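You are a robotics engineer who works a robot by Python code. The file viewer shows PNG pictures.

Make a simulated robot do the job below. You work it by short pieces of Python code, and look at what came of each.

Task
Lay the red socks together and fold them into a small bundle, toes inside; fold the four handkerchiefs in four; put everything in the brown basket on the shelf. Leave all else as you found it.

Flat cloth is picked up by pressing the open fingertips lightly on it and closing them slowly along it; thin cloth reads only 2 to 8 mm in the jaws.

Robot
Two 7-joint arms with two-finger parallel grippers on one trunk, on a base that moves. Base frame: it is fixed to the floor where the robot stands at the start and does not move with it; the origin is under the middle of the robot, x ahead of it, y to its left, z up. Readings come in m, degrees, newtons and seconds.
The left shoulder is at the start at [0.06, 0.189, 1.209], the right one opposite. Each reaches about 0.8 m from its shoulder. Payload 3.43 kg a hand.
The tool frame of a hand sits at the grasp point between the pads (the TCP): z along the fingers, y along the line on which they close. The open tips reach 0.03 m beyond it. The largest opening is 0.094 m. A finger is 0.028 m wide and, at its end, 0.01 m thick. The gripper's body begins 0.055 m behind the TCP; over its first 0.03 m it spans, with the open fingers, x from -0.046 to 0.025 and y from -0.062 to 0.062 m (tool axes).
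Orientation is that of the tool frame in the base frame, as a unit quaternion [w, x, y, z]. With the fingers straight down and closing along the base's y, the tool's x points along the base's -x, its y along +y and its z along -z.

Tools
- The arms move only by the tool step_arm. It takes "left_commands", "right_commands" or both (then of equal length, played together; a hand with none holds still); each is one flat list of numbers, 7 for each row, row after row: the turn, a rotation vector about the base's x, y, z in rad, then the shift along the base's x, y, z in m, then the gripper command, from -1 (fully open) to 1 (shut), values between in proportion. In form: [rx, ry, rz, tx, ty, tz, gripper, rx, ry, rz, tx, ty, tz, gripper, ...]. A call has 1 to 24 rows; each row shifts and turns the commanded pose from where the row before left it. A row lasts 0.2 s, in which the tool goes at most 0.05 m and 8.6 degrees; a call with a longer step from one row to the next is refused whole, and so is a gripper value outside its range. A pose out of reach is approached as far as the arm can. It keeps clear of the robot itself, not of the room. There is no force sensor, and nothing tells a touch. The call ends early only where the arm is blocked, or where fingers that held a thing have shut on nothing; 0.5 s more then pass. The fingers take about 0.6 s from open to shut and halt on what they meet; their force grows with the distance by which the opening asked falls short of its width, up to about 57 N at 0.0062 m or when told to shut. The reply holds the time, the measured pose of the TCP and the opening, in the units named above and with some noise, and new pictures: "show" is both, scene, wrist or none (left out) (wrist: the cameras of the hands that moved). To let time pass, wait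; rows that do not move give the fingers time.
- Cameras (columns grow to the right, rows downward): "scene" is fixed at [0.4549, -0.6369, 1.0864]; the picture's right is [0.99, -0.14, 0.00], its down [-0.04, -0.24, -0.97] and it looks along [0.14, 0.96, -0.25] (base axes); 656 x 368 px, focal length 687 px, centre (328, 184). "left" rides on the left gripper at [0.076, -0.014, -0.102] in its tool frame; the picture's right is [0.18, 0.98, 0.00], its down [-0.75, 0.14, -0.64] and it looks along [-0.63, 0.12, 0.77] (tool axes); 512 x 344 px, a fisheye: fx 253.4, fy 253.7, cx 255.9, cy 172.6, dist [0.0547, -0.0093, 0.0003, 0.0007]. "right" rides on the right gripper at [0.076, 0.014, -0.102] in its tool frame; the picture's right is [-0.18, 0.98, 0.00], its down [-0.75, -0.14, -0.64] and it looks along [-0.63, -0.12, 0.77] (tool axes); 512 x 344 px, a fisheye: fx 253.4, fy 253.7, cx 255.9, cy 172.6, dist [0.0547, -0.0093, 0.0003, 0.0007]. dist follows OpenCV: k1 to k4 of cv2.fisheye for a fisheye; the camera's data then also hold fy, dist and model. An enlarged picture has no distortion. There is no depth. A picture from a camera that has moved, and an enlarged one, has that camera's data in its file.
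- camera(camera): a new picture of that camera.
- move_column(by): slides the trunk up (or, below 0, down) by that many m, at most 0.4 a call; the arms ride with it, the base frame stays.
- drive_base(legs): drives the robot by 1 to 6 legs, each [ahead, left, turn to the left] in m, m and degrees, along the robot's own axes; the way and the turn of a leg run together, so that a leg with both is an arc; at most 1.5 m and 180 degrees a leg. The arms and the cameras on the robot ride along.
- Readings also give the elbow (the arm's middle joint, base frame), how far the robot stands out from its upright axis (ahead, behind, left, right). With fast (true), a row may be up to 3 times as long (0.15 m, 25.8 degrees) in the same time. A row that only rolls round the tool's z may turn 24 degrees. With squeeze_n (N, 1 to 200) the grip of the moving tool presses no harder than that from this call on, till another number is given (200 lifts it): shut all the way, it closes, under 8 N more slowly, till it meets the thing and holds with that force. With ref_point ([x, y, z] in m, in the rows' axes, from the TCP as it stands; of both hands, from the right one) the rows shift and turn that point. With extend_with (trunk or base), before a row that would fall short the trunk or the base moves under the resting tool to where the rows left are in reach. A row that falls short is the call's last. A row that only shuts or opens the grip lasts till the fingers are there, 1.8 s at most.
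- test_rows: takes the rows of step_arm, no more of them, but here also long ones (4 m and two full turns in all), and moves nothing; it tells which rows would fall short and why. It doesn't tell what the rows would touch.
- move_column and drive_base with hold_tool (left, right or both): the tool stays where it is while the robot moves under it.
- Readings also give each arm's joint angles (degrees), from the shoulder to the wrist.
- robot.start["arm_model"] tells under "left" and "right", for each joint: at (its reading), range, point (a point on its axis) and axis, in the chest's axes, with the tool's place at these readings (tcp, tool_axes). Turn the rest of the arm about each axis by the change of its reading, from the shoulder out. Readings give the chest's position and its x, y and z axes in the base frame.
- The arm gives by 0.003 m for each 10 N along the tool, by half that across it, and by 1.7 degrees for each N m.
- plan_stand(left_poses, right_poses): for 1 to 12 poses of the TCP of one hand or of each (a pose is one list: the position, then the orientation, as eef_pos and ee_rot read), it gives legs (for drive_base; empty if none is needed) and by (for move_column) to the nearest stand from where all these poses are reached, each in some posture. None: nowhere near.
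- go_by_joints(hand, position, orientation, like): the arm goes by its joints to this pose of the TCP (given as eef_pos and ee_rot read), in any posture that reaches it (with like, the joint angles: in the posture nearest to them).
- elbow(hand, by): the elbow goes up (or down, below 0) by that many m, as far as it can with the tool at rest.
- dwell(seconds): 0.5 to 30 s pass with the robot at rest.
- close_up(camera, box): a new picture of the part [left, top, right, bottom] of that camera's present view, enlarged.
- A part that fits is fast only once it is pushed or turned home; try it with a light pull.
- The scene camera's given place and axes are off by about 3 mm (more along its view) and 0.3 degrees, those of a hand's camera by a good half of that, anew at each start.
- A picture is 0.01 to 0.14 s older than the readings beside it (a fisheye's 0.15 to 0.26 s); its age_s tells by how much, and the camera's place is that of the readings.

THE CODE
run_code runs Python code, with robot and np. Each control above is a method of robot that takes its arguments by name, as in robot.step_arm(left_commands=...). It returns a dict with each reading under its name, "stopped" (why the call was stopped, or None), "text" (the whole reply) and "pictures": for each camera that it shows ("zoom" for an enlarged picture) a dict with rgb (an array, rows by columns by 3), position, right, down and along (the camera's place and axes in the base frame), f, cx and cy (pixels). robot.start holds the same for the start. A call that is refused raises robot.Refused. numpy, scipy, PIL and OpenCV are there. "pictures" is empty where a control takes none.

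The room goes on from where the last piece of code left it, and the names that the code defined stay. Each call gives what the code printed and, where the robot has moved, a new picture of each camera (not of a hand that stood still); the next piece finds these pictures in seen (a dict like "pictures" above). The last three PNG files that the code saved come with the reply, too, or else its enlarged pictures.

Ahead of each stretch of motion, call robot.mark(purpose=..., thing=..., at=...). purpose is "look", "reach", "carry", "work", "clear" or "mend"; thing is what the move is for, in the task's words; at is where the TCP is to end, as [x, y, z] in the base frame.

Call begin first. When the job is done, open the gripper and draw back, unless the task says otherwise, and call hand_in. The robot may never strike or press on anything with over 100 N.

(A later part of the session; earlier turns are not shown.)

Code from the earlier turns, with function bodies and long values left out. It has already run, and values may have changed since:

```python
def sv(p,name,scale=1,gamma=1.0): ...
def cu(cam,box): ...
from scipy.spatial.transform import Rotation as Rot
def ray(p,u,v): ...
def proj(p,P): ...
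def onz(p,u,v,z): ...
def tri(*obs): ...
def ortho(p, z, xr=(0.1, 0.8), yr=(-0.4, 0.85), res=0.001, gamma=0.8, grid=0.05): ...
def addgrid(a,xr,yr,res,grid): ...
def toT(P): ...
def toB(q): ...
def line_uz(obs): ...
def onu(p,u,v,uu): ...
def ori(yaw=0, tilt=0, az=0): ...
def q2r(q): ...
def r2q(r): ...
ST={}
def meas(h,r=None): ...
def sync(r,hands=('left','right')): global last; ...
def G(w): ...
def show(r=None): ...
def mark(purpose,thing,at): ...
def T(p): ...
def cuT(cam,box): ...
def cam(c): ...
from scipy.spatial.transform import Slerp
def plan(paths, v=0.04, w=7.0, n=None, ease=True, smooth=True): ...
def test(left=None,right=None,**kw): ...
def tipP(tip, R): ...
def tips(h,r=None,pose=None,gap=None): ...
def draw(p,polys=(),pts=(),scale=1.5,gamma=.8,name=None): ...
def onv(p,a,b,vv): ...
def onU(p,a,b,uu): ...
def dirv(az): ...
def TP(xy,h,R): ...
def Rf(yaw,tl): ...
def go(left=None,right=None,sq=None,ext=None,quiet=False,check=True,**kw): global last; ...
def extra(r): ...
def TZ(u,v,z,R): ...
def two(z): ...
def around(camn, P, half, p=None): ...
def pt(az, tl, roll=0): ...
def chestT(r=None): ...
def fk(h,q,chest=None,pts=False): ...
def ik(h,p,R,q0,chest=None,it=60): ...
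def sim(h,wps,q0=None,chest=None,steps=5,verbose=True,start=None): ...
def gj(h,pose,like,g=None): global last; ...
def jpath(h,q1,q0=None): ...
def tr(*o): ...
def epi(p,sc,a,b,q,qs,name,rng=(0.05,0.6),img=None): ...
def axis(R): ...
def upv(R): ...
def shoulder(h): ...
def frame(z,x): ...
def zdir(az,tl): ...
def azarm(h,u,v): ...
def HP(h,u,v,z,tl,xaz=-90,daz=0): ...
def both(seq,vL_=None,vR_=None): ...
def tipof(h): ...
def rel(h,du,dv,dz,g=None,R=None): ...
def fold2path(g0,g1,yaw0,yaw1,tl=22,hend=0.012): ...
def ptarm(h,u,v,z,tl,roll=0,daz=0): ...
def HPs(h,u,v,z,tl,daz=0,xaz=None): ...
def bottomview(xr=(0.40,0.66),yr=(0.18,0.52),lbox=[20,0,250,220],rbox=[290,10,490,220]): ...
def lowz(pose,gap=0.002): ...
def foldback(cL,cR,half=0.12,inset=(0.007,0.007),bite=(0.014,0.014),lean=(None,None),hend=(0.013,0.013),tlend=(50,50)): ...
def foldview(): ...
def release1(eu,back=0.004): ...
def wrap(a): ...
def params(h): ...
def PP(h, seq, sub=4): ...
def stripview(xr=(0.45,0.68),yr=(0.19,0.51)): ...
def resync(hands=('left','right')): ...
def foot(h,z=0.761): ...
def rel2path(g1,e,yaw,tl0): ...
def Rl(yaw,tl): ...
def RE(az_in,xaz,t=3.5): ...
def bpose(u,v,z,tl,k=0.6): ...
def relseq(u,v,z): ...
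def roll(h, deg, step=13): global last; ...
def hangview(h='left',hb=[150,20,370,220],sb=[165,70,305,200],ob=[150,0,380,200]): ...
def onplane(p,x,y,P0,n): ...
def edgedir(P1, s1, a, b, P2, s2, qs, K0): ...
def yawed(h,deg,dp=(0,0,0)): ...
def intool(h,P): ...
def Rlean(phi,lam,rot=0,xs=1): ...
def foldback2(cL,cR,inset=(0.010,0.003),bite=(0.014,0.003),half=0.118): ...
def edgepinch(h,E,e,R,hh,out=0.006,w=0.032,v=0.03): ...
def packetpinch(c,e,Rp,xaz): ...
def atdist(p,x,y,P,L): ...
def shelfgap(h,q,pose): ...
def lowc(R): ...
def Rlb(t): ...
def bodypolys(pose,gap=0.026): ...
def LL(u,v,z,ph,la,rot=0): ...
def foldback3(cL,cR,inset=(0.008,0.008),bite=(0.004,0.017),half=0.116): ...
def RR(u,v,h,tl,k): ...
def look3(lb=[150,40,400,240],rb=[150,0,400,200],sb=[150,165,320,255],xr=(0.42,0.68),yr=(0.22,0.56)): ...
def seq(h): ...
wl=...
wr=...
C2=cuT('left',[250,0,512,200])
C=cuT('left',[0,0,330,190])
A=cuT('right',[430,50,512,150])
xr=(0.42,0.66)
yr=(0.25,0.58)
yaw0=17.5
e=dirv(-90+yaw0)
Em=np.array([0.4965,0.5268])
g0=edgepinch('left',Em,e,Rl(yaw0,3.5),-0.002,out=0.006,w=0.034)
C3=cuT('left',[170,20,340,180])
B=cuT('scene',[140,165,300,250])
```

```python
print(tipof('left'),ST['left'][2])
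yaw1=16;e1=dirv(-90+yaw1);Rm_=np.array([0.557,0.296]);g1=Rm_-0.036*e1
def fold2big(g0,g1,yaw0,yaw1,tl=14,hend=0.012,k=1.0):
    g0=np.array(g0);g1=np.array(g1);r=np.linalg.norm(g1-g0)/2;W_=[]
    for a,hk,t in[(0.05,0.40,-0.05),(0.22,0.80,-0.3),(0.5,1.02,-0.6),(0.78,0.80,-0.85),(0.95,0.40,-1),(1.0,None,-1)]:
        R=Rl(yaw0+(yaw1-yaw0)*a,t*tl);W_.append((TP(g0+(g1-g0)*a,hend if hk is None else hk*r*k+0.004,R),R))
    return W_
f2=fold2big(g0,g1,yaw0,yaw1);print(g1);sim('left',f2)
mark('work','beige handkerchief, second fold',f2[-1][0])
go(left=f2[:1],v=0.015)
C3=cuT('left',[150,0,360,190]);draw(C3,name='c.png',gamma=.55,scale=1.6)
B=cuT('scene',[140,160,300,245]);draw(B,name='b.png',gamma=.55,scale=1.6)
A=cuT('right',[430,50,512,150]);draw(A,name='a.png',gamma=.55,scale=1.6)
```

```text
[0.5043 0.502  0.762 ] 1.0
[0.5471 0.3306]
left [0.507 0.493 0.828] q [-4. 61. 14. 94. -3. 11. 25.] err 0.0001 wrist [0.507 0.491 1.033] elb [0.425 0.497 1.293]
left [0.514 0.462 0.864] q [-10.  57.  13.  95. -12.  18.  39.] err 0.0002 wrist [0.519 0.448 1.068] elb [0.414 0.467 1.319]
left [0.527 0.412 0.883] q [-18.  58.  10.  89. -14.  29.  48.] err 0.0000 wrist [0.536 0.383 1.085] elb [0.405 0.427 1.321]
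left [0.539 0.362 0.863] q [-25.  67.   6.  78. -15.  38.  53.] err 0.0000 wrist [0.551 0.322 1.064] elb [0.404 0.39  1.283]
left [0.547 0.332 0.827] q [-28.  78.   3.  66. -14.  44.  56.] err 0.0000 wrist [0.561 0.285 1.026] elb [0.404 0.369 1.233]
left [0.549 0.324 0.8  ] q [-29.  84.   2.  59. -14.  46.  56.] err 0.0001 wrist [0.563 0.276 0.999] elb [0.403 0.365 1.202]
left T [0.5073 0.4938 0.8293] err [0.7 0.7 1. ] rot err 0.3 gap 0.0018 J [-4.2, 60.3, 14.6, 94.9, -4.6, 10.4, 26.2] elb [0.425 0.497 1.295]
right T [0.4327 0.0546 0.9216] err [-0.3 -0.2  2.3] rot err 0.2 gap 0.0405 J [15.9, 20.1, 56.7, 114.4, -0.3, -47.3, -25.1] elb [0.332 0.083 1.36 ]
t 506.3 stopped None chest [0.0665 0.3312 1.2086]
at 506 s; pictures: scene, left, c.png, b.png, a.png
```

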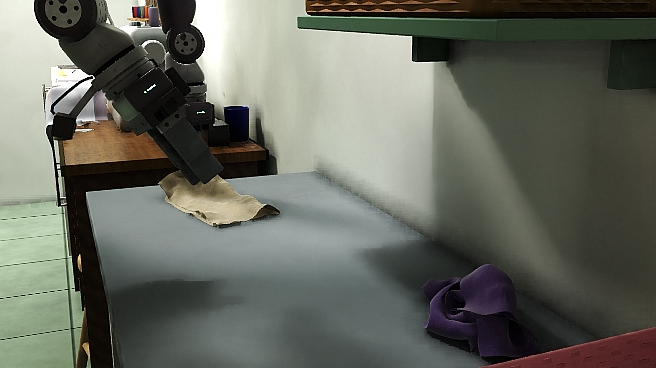

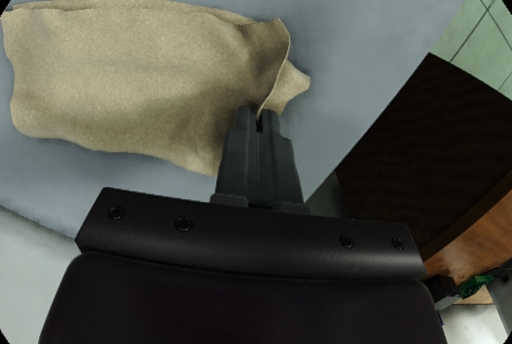

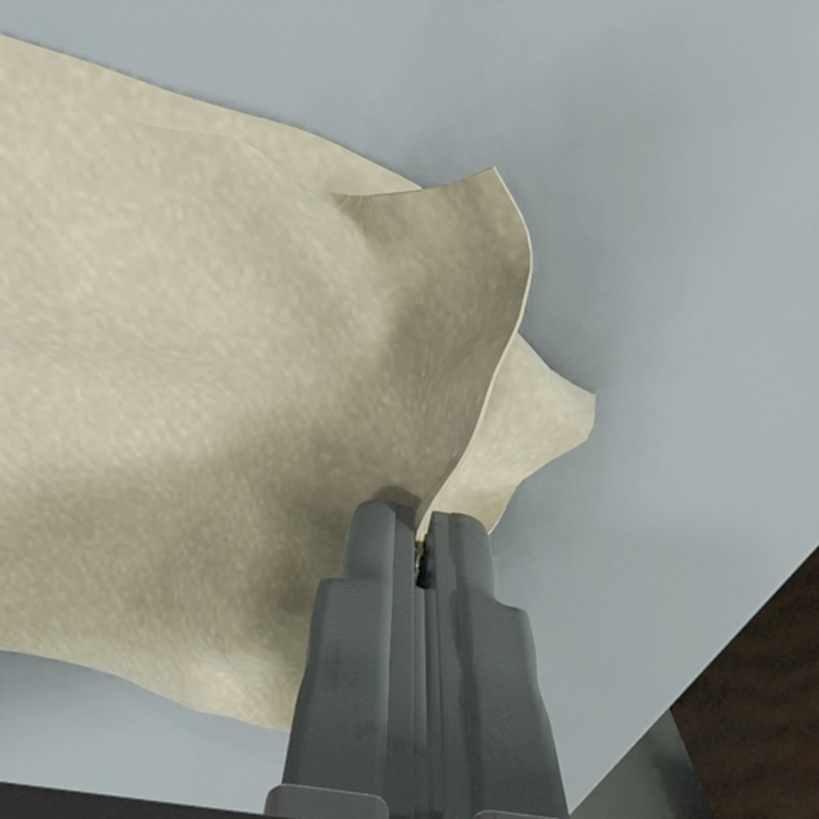

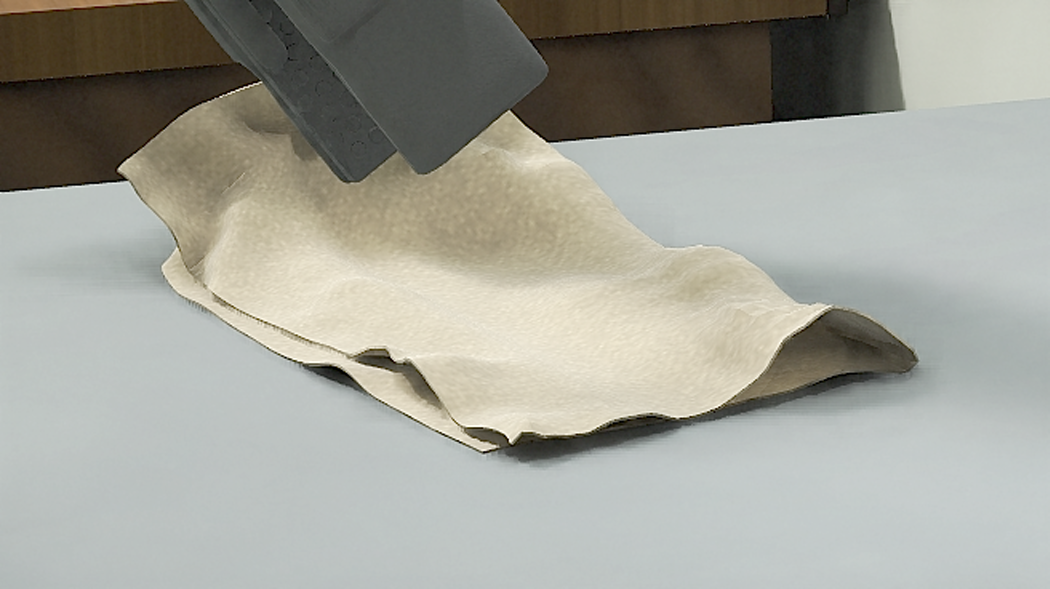

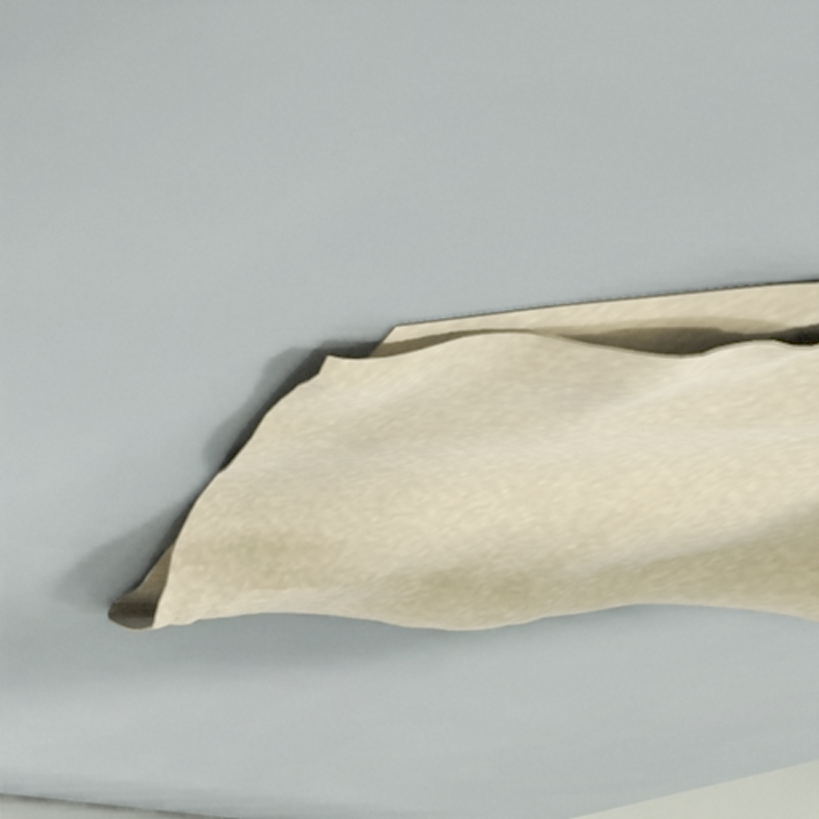

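```python
Cn=cam('left')
old=dict(Cn);old['position']=np.array(Cn['position'])+np.array([0.5049,0.5051,0.7938])-np.array([0.5073,0.4938,0.8293])
# orientation of the earlier pose
dR=Rl(yaw0,3.5)*f2[0][1].inv();pc=np.array(Cn['position'])-np.array([0.5073,0.4938,0.8293])
old['position']=np.array([0.5049,0.5051,0.7938])+dR.apply(pc)
for k in('right','down','along'): old[k]=dR.apply(Cn[k])
for z in(0.762,0.77,0.78,0.79):
    print(z,'before',onz(old,320,84,z),onz(old,311,98,z),'now',onz(C3,596/1.6,395/1.6,z),onz(C3,587/1.6,440/1.6,z),onz(C3,520/1.6,482/1.6,z),onz(C3,495/1.6,530/1.6,z))
C4=cuT('left',[235,60,320,145]);draw(C4,name='c.png',gamma=.55,scale=1.6)
sv(ortho(C3,.762,(0.42,0.58),(0.42,0.58),0.00025,gamma=.6,grid=.02),'a.png')
```

```text
0.762 before [0.4632 0.5215 0.762 ] [0.4729 0.5219 0.762 ] now [0.4711 0.5191 0.762 ] [0.4797 0.523  0.762 ] [0.4945 0.5154 0.762 ] [0.507  0.5166 0.762 ]
0.77 before [0.4615 0.5187 0.77  ] [0.4707 0.5192 0.77  ] now [0.4696 0.5161 0.77  ] [0.4779 0.5199 0.77  ] [0.4919 0.5126 0.77  ] [0.5039 0.5138 0.77  ]
0.78 before [0.4594 0.5153 0.78  ] [0.4679 0.5157 0.78  ] now [0.4678 0.5124 0.78  ] [0.4755 0.516  0.78  ] [0.4887 0.5091 0.78  ] [0.4999 0.5102 0.78  ]
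0.79 before [0.4574 0.5119 0.79  ] [0.4651 0.5122 0.79  ] now [0.4659 0.5088 0.79  ] [0.4732 0.5121 0.79  ] [0.4855 0.5057 0.79  ] [0.496  0.5067 0.79  ]
at 506 s; pictures: c.png, a.png
```

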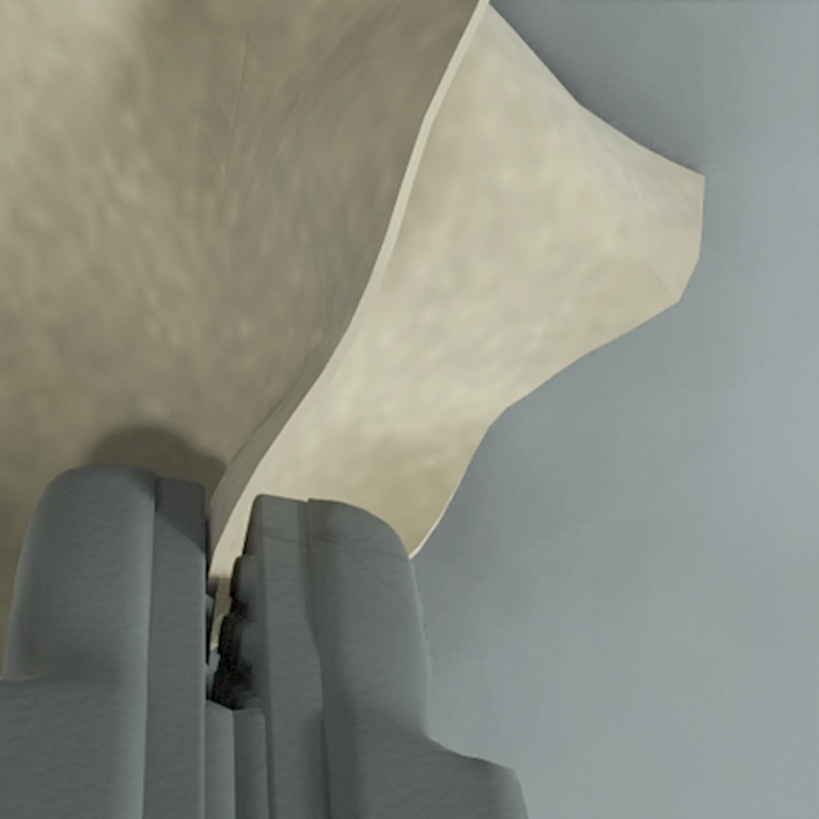

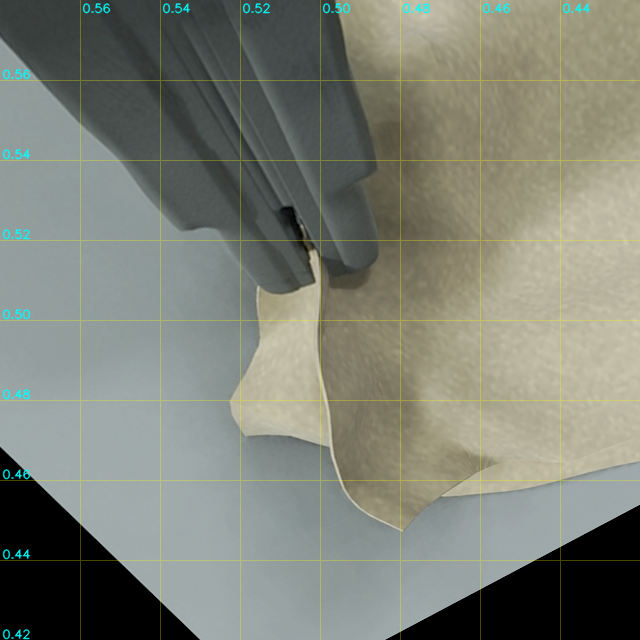

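```python
pm=(f2[0][0]*.55+f2[1][0]*.45,Slerp([0,1],Rot.concatenate([f2[0][1],f2[1][1]]))(.45))
go(left=[pm],v=0.015)
C5=cuT('left',[150,0,360,190]);draw(C5,name='c.png',gamma=.55,scale=1.6)
B=cuT('scene',[140,150,300,240]);draw(B,name='b.png',gamma=.55,scale=1.6)
sv(ortho(C5,.762,(0.42,0.58),(0.42,0.58),0.00025,gamma=.6,grid=.02),'a.png')
```

```text
left T [0.5107 0.4793 0.8456] err [0.6 0.1 1.4] rot err 0.6 gap 0.0018 J [-7.2, 58.2, 14.2, 94.8, -10.4, 14.3, 34.8] elb [0.419 0.483 1.308]
right T [0.4328 0.0546 0.9215] err [-0.2 -0.2  2.2] rot err 0.2 gap 0.0405 J [15.9, 20.2, 56.7, 114.4, -0.3, -47.3, -25.1] elb [0.332 0.083 1.36 ]
t 507.3 stopped None chest [0.0665 0.3312 1.2086]
at 507 s; pictures: scene, left, c.png, b.png, a.png
```

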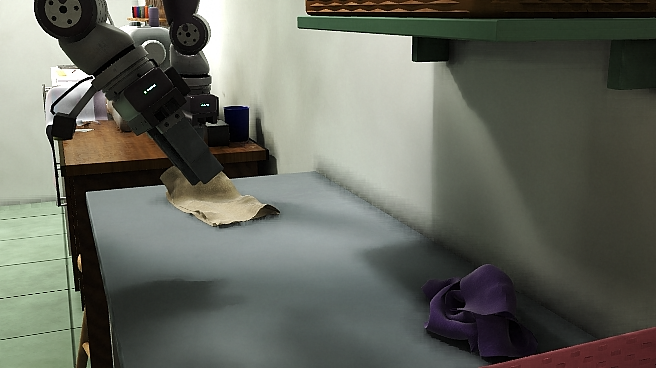

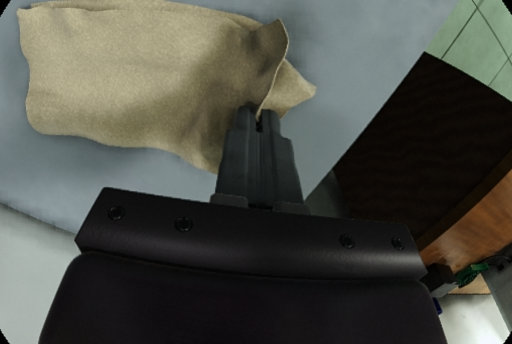

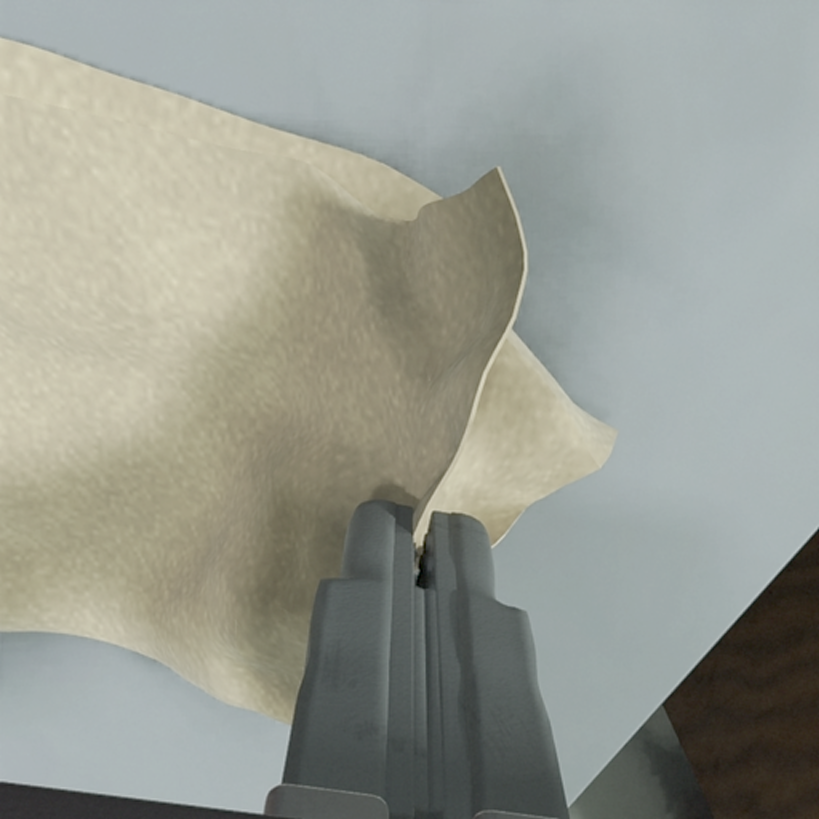

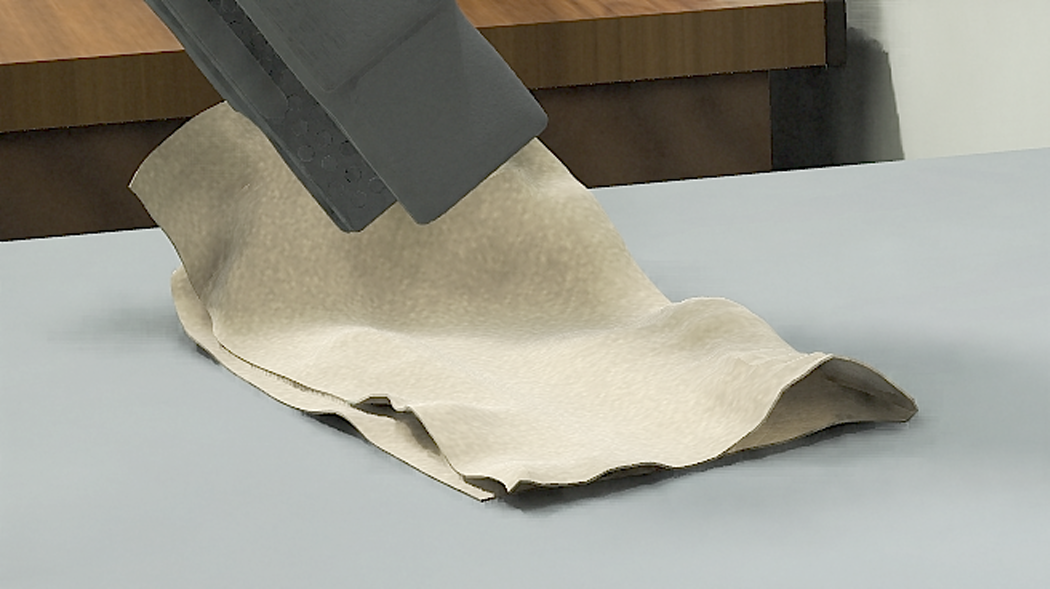

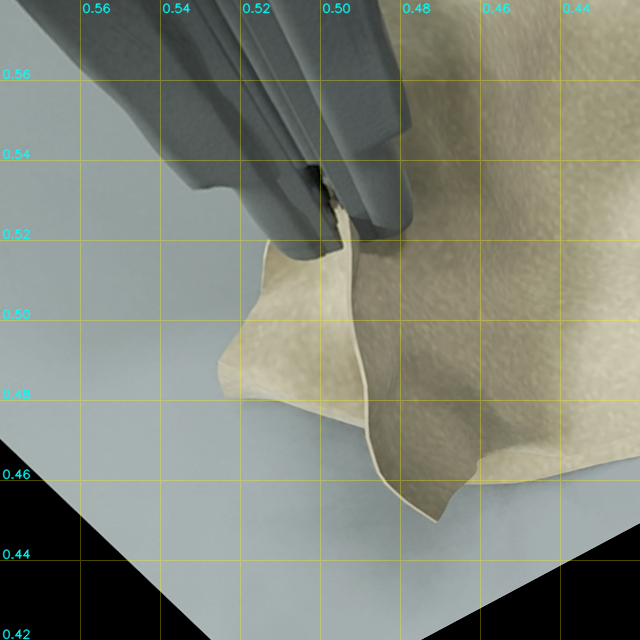

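```python
go(left=f2[1:3],v=0.018)
C5=cuT('left',[130,0,400,200]);draw(C5,name='c.png',gamma=.55,scale=1.6)
B=cuT('scene',[140,140,300,240]);draw(B,name='b.png',gamma=.55,scale=1.6)
sv(ortho(C5,.762,(0.42,0.64),(0.26,0.56),0.0004,gamma=.6,grid=.02),'a.png')
```

```text
left T [0.528  0.4119 0.884 ] err [ 1.  -0.2  1.2] rot err 0.3 gap 0.0018 J [-18.3, 57.3, 10.6, 88.9, -14.8, 29.0, 48.6] elb [0.403 0.427 1.323]
right T [0.4329 0.0543 0.9214] err [-0.2 -0.5  2.1] rot err 0.2 gap 0.0405 J [15.9, 20.2, 56.7, 114.4, -0.3, -47.3, -25.1] elb [0.332 0.083 1.36 ]
t 508.9 stopped None chest [0.0666 0.3308 1.2086]
at 509 s; pictures: scene, left, c.png, b.png, a.png
```

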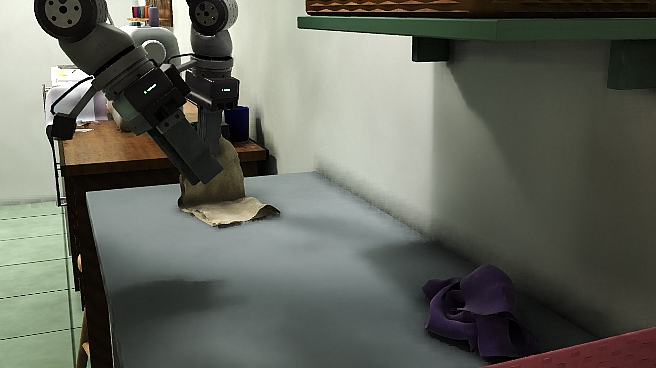

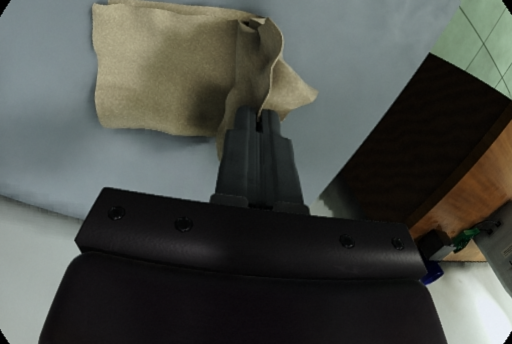

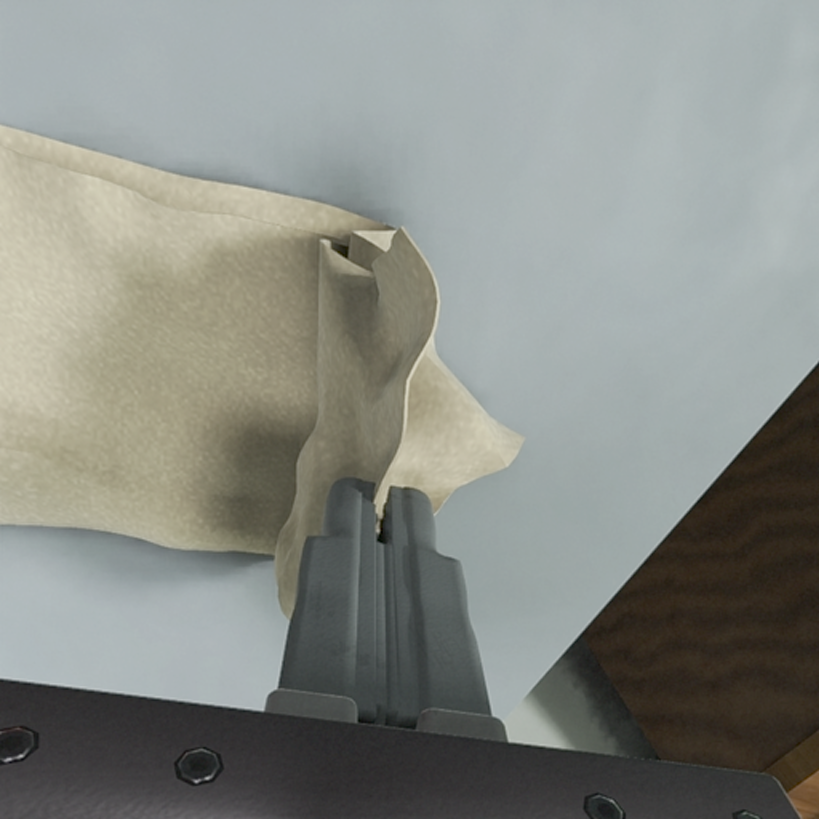

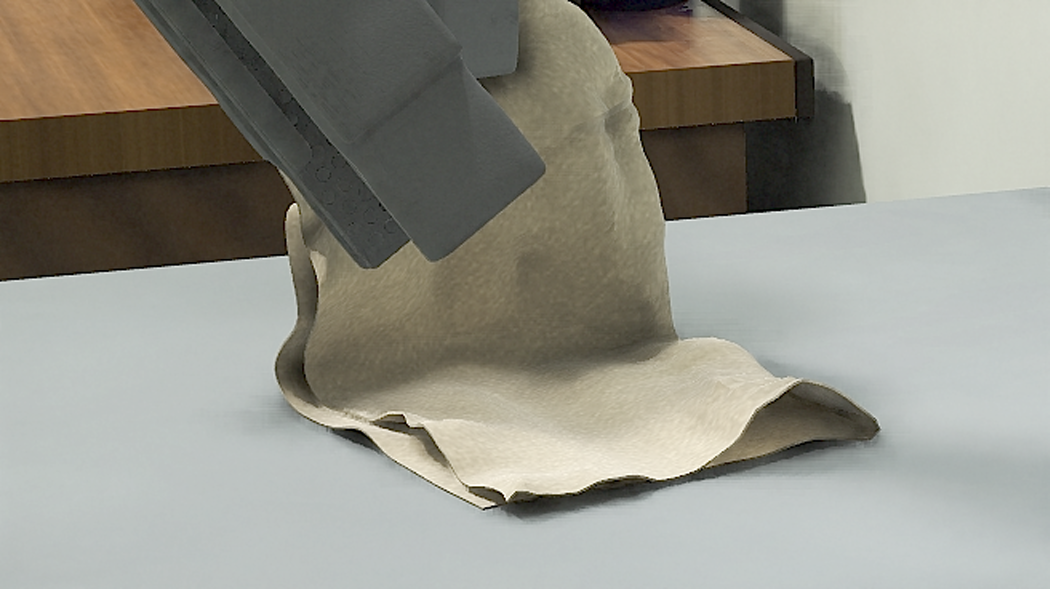

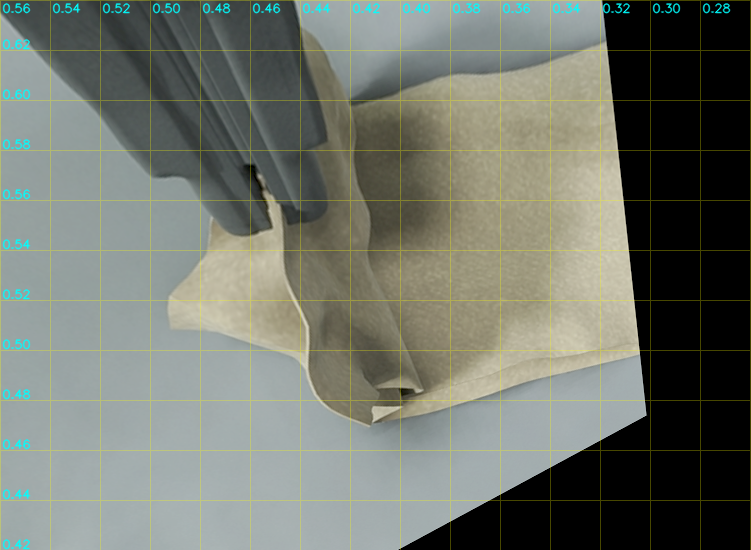

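```python
go(left=f2[3:5],v=0.018)
C5=cuT('left',[100,0,400,200]);draw(C5,name='c.png',gamma=.55,scale=1.6)
B=cuT('scene',[160,155,300,240]);draw(B,name='b.png',gamma=.55,scale=1.6)
A=cuT('right',[420,40,512,150])
xr=(0.44,0.66);yr=(0.22,0.48)
sv(np.hstack([ortho(C5,.764,xr,yr,0.0004,gamma=.6,grid=.02),ortho(A,.764,xr,yr,0.0004,gamma=.6,grid=.02)]),'a.png')
```

```text
left T [0.5478 0.3324 0.8287] err [0.8 0.2 1.3] rot err 0.3 gap 0.0018 J [-28.2, 76.7, 4.4, 65.5, -14.4, 44.2, 56.0] elb [0.403 0.37  1.235]
right T [0.4326 0.054  0.9212] err [-0.5 -0.9  1.9] rot err 0.2 gap 0.0405 J [15.9, 20.2, 56.7, 114.4, -0.3, -47.4, -25.1] elb [0.332 0.083 1.36 ]
t 511.1 stopped None chest [0.0665 0.3303 1.2087]
at 511 s; pictures: scene, left, c.png, b.png, a.png
```

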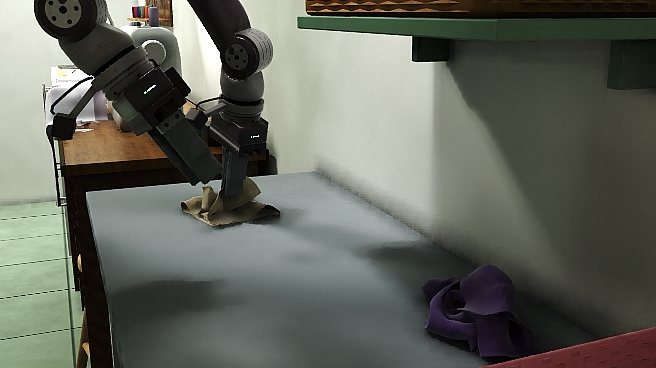

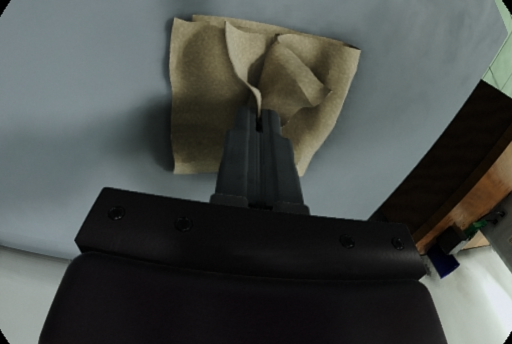

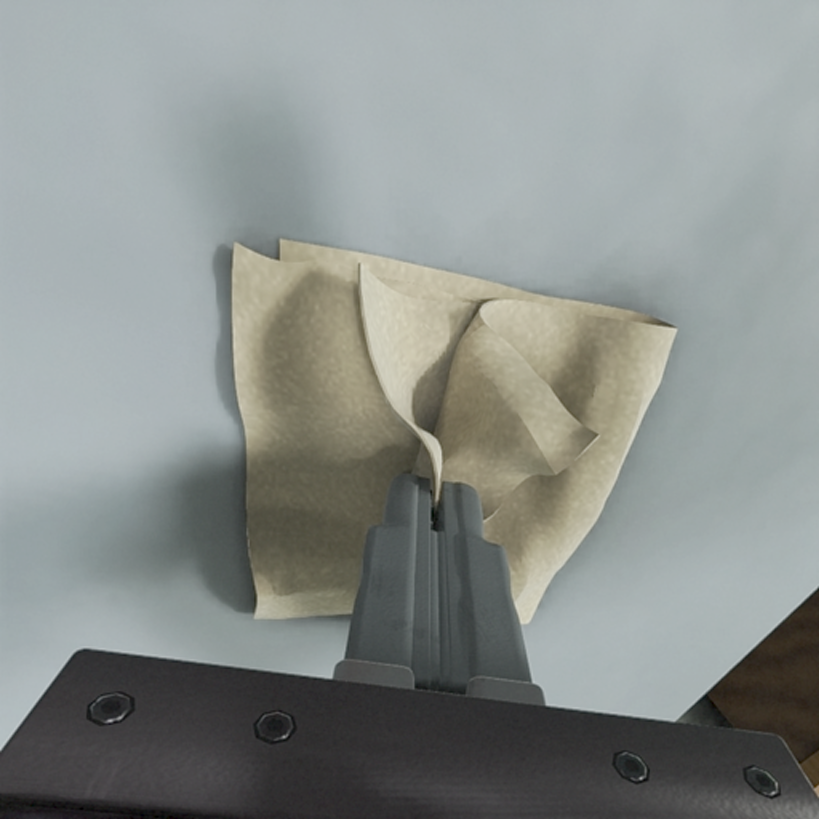

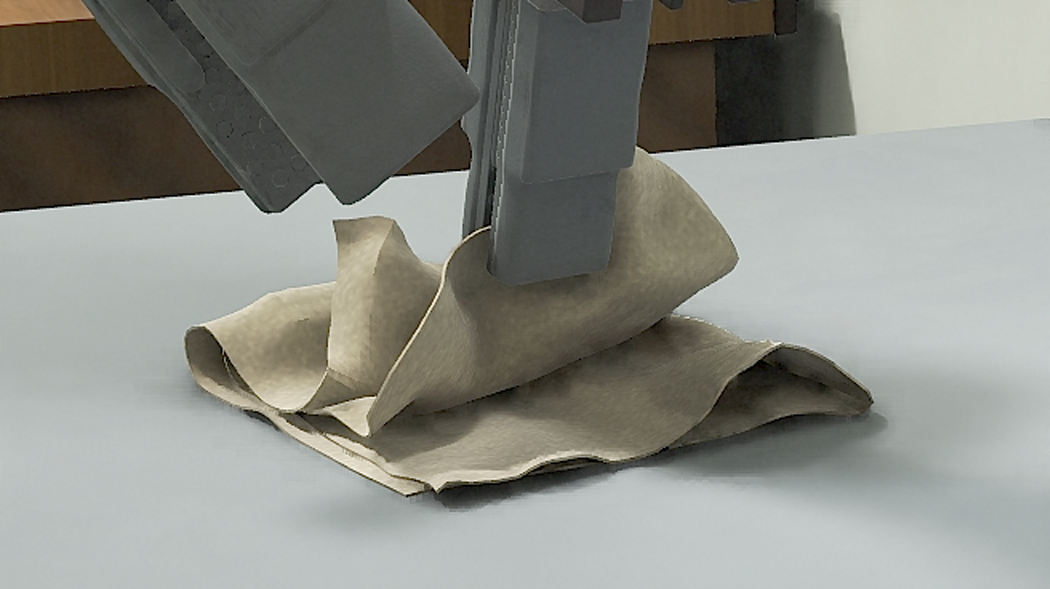

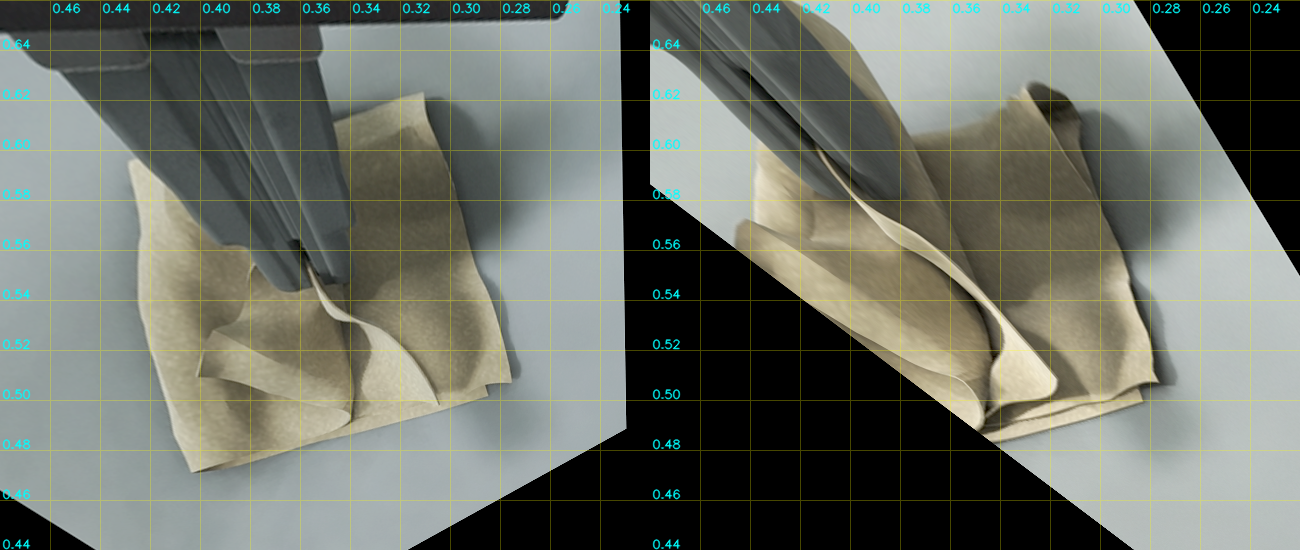

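```python
g1b=g1+0.004*e1;Rf=Rl(yaw1,-14)
mark('work','beige handkerchief, second fold',TP(g1b,0.012,Rf))
go(left=[(TP(g1b,0.012,Rf),Rf)],v=0.012,quiet=True)
mark('clear','beige handkerchief',TP(g1b+0.04*e1,0.06,Rl(yaw1,0)))
go(left=rel2path(g1b+0.002*e1,e1,yaw1,14),n=[1.5,3,3,2.5])
C5=cuT('left',[150,0,450,200]);draw(C5,name='c.png',gamma=.55,scale=1.6)
B=cuT('scene',[160,155,300,240]);draw(B,name='b.png',gamma=.55,scale=1.6)
A=cuT('right',[420,40,512,150])
xr=(0.44,0.66);yr=(0.22,0.48)
sv(np.hstack([ortho(C5,.764,xr,yr,0.0004,gamma=.6,grid=.02),ortho(A,.764,xr,yr,0.0004,gamma=.6,grid=.02)]),'a.png')
```

```text
left T [0.5609 0.2868 0.8505] err [1.2 0.4 1.5] rot err 0.4 gap 0.026 J [-28.1, 71.2, 6.1, 68.5, -0.4, 34.2, 44.5] elb [0.401 0.372 1.261]
right T [0.4326 0.0536 0.9211] err [-0.4 -1.2  1.8] rot err 0.2 gap 0.0405 J [16.0, 20.2, 56.7, 114.3, -0.4, -47.3, -25.2] elb [0.332 0.082 1.36 ]
t 514.9 stopped None chest [0.0664 0.3303 1.2086]
at 515 s; pictures: scene, left, c.png, b.png, a.png
```

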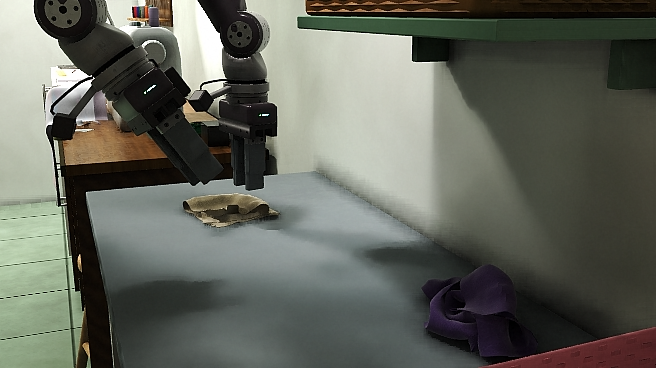

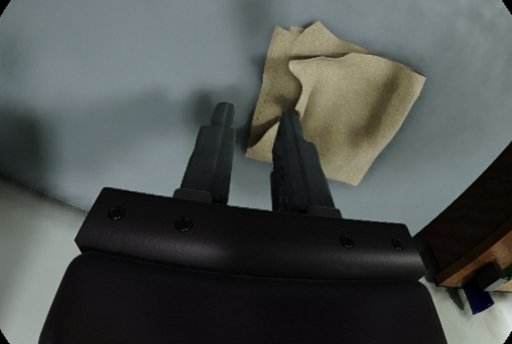

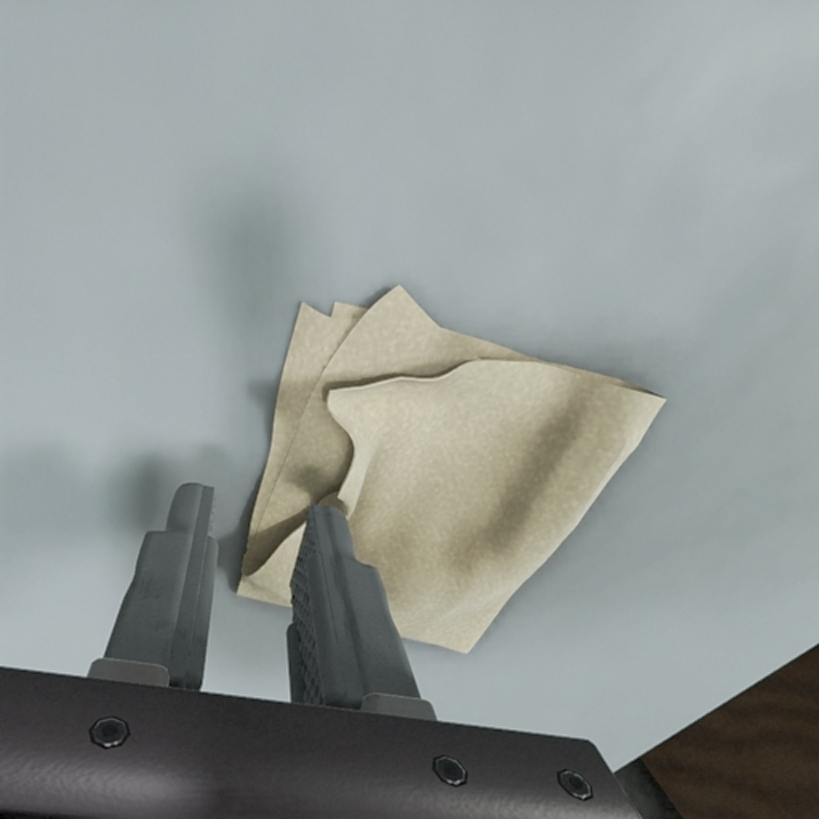

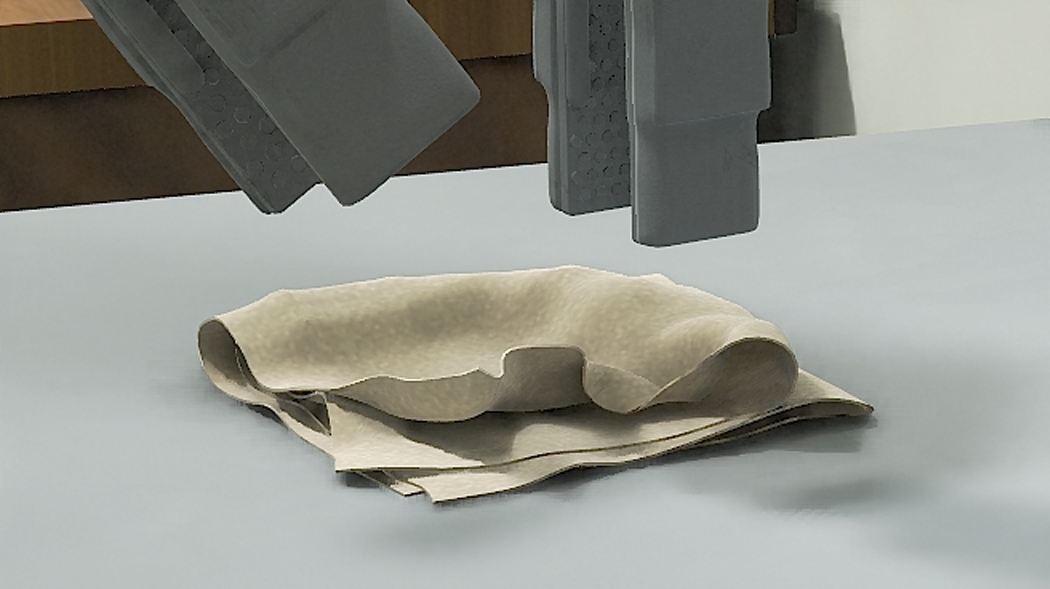

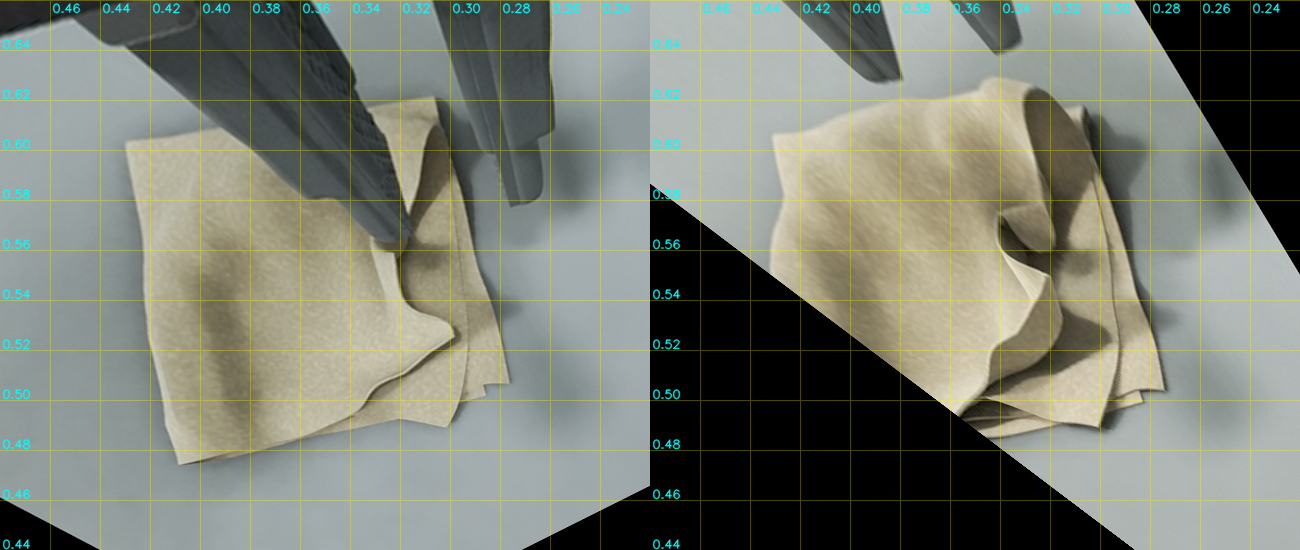

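```python
print(tr((C5,1.6,330,392),(B,1.6,480,370)))
print(tr((C5,1.6,330,405),(B,1.6,500,376)))
print(tr((C5,1.6,353,450),(B,1.6,506,352)))
print(tr((C5,1.6,340,495),(B,1.6,580,349)))
print(tr((C5,1.6,400,286),(B,1.6,336,470)))
draw(A,name='a.png',gamma=.55,scale=1.6)
C6=cuT('left',[240,20,340,150]);draw(C6,name='c.png',gamma=.55,scale=1.6)
```

```text
(array([0.5219, 0.2935, 0.7867]), [0.0002, 0.0002])
(array([0.5264, 0.2962, 0.7839]), [0.0005, 0.0005])
(array([0.5331, 0.3107, 0.7854]), [0.0014, 0.0014])
(array([0.5509, 0.3166, 0.7825]), [0.0005, 0.0005])
(array([0.4897, 0.3021, 0.7642]), [0.0002, 0.0002])
at 515 s; pictures: a.png, c.png
```

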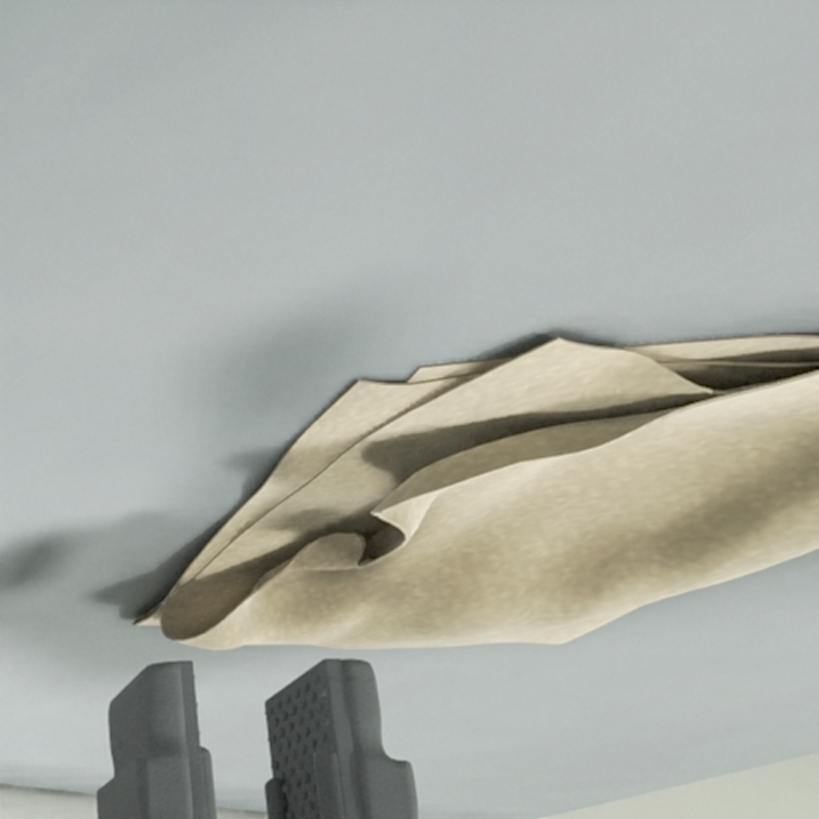

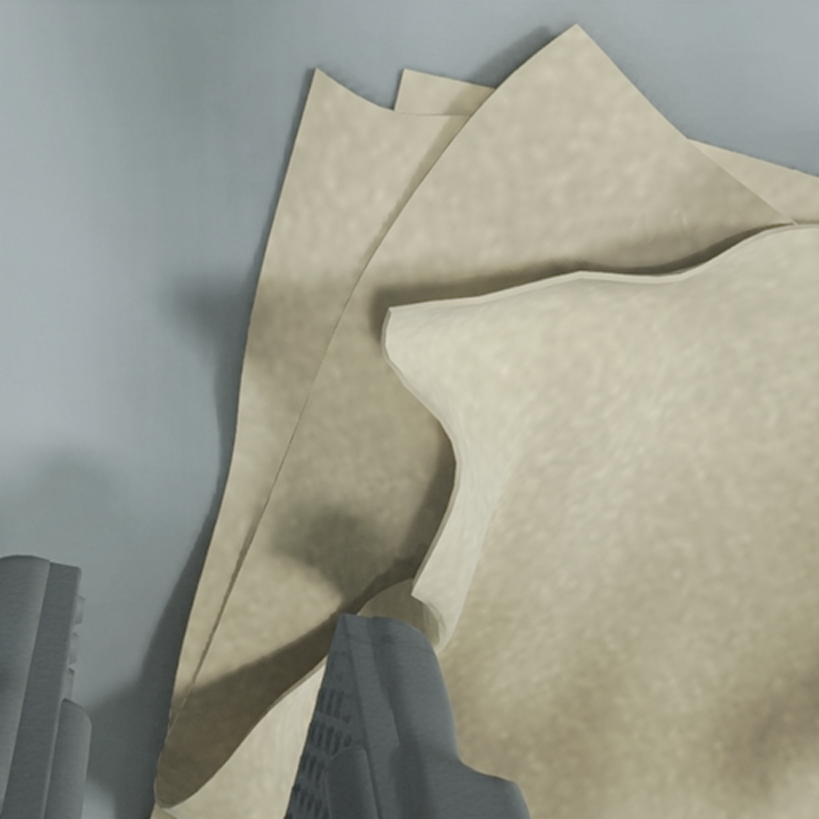

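```python
Rs=Rl(0,0)
mark('work','beige handkerchief, smooth the top corner',TP((0.513,0.287),0.012,Rs))
go(left=[(TP((0.548,0.335),0.045,Rl(8,0)),Rl(8,0),G(.008)),(TP((0.540,0.343),0.013,Rs),Rs,1),(TP((0.525,0.310),0.011,Rs),Rs,1),(TP((0.513,0.287),0.012,Rs),Rs,1),(TP((0.508,0.285),0.06,Rs),Rs,1)],n=[3,3,3,2.5,2.5])
C5=cuT('left',[150,0,450,200]);draw(C5,name='c.png',gamma=.55,scale=1.6)
B=cuT('scene',[160,155,300,240]);draw(B,name='b.png',gamma=.55,scale=1.6)
A=cuT('right',[420,40,512,150])
xr=(0.44,0.66);yr=(0.22,0.48)
sv(np.hstack([ortho(C5,.764,xr,yr,0.0004,gamma=.6,grid=.02),ortho(A,.764,xr,yr,0.0004,gamma=.6,grid=.02)]),'a.png')
```

```text
left T [0.5086 0.2847 0.8505] err [ 0.6 -0.3  1.5] rot err 0.3 gap 0.0 J [-31.6, 62.8, 12.6, 79.7, -0.8, 24.9, 32.4] elb [0.384 0.361 1.288]
right T [0.4326 0.0536 0.9211] err [-0.4 -1.2  1.8] rot err 0.2 gap 0.0405 J [16.0, 20.2, 56.7, 114.3, -0.4, -47.3, -25.2] elb [0.332 0.082 1.36 ]
t 518.1 stopped None chest [0.0664 0.3302 1.2086]
at 518 s; pictures: scene, left, c.png, b.png, a.png
```

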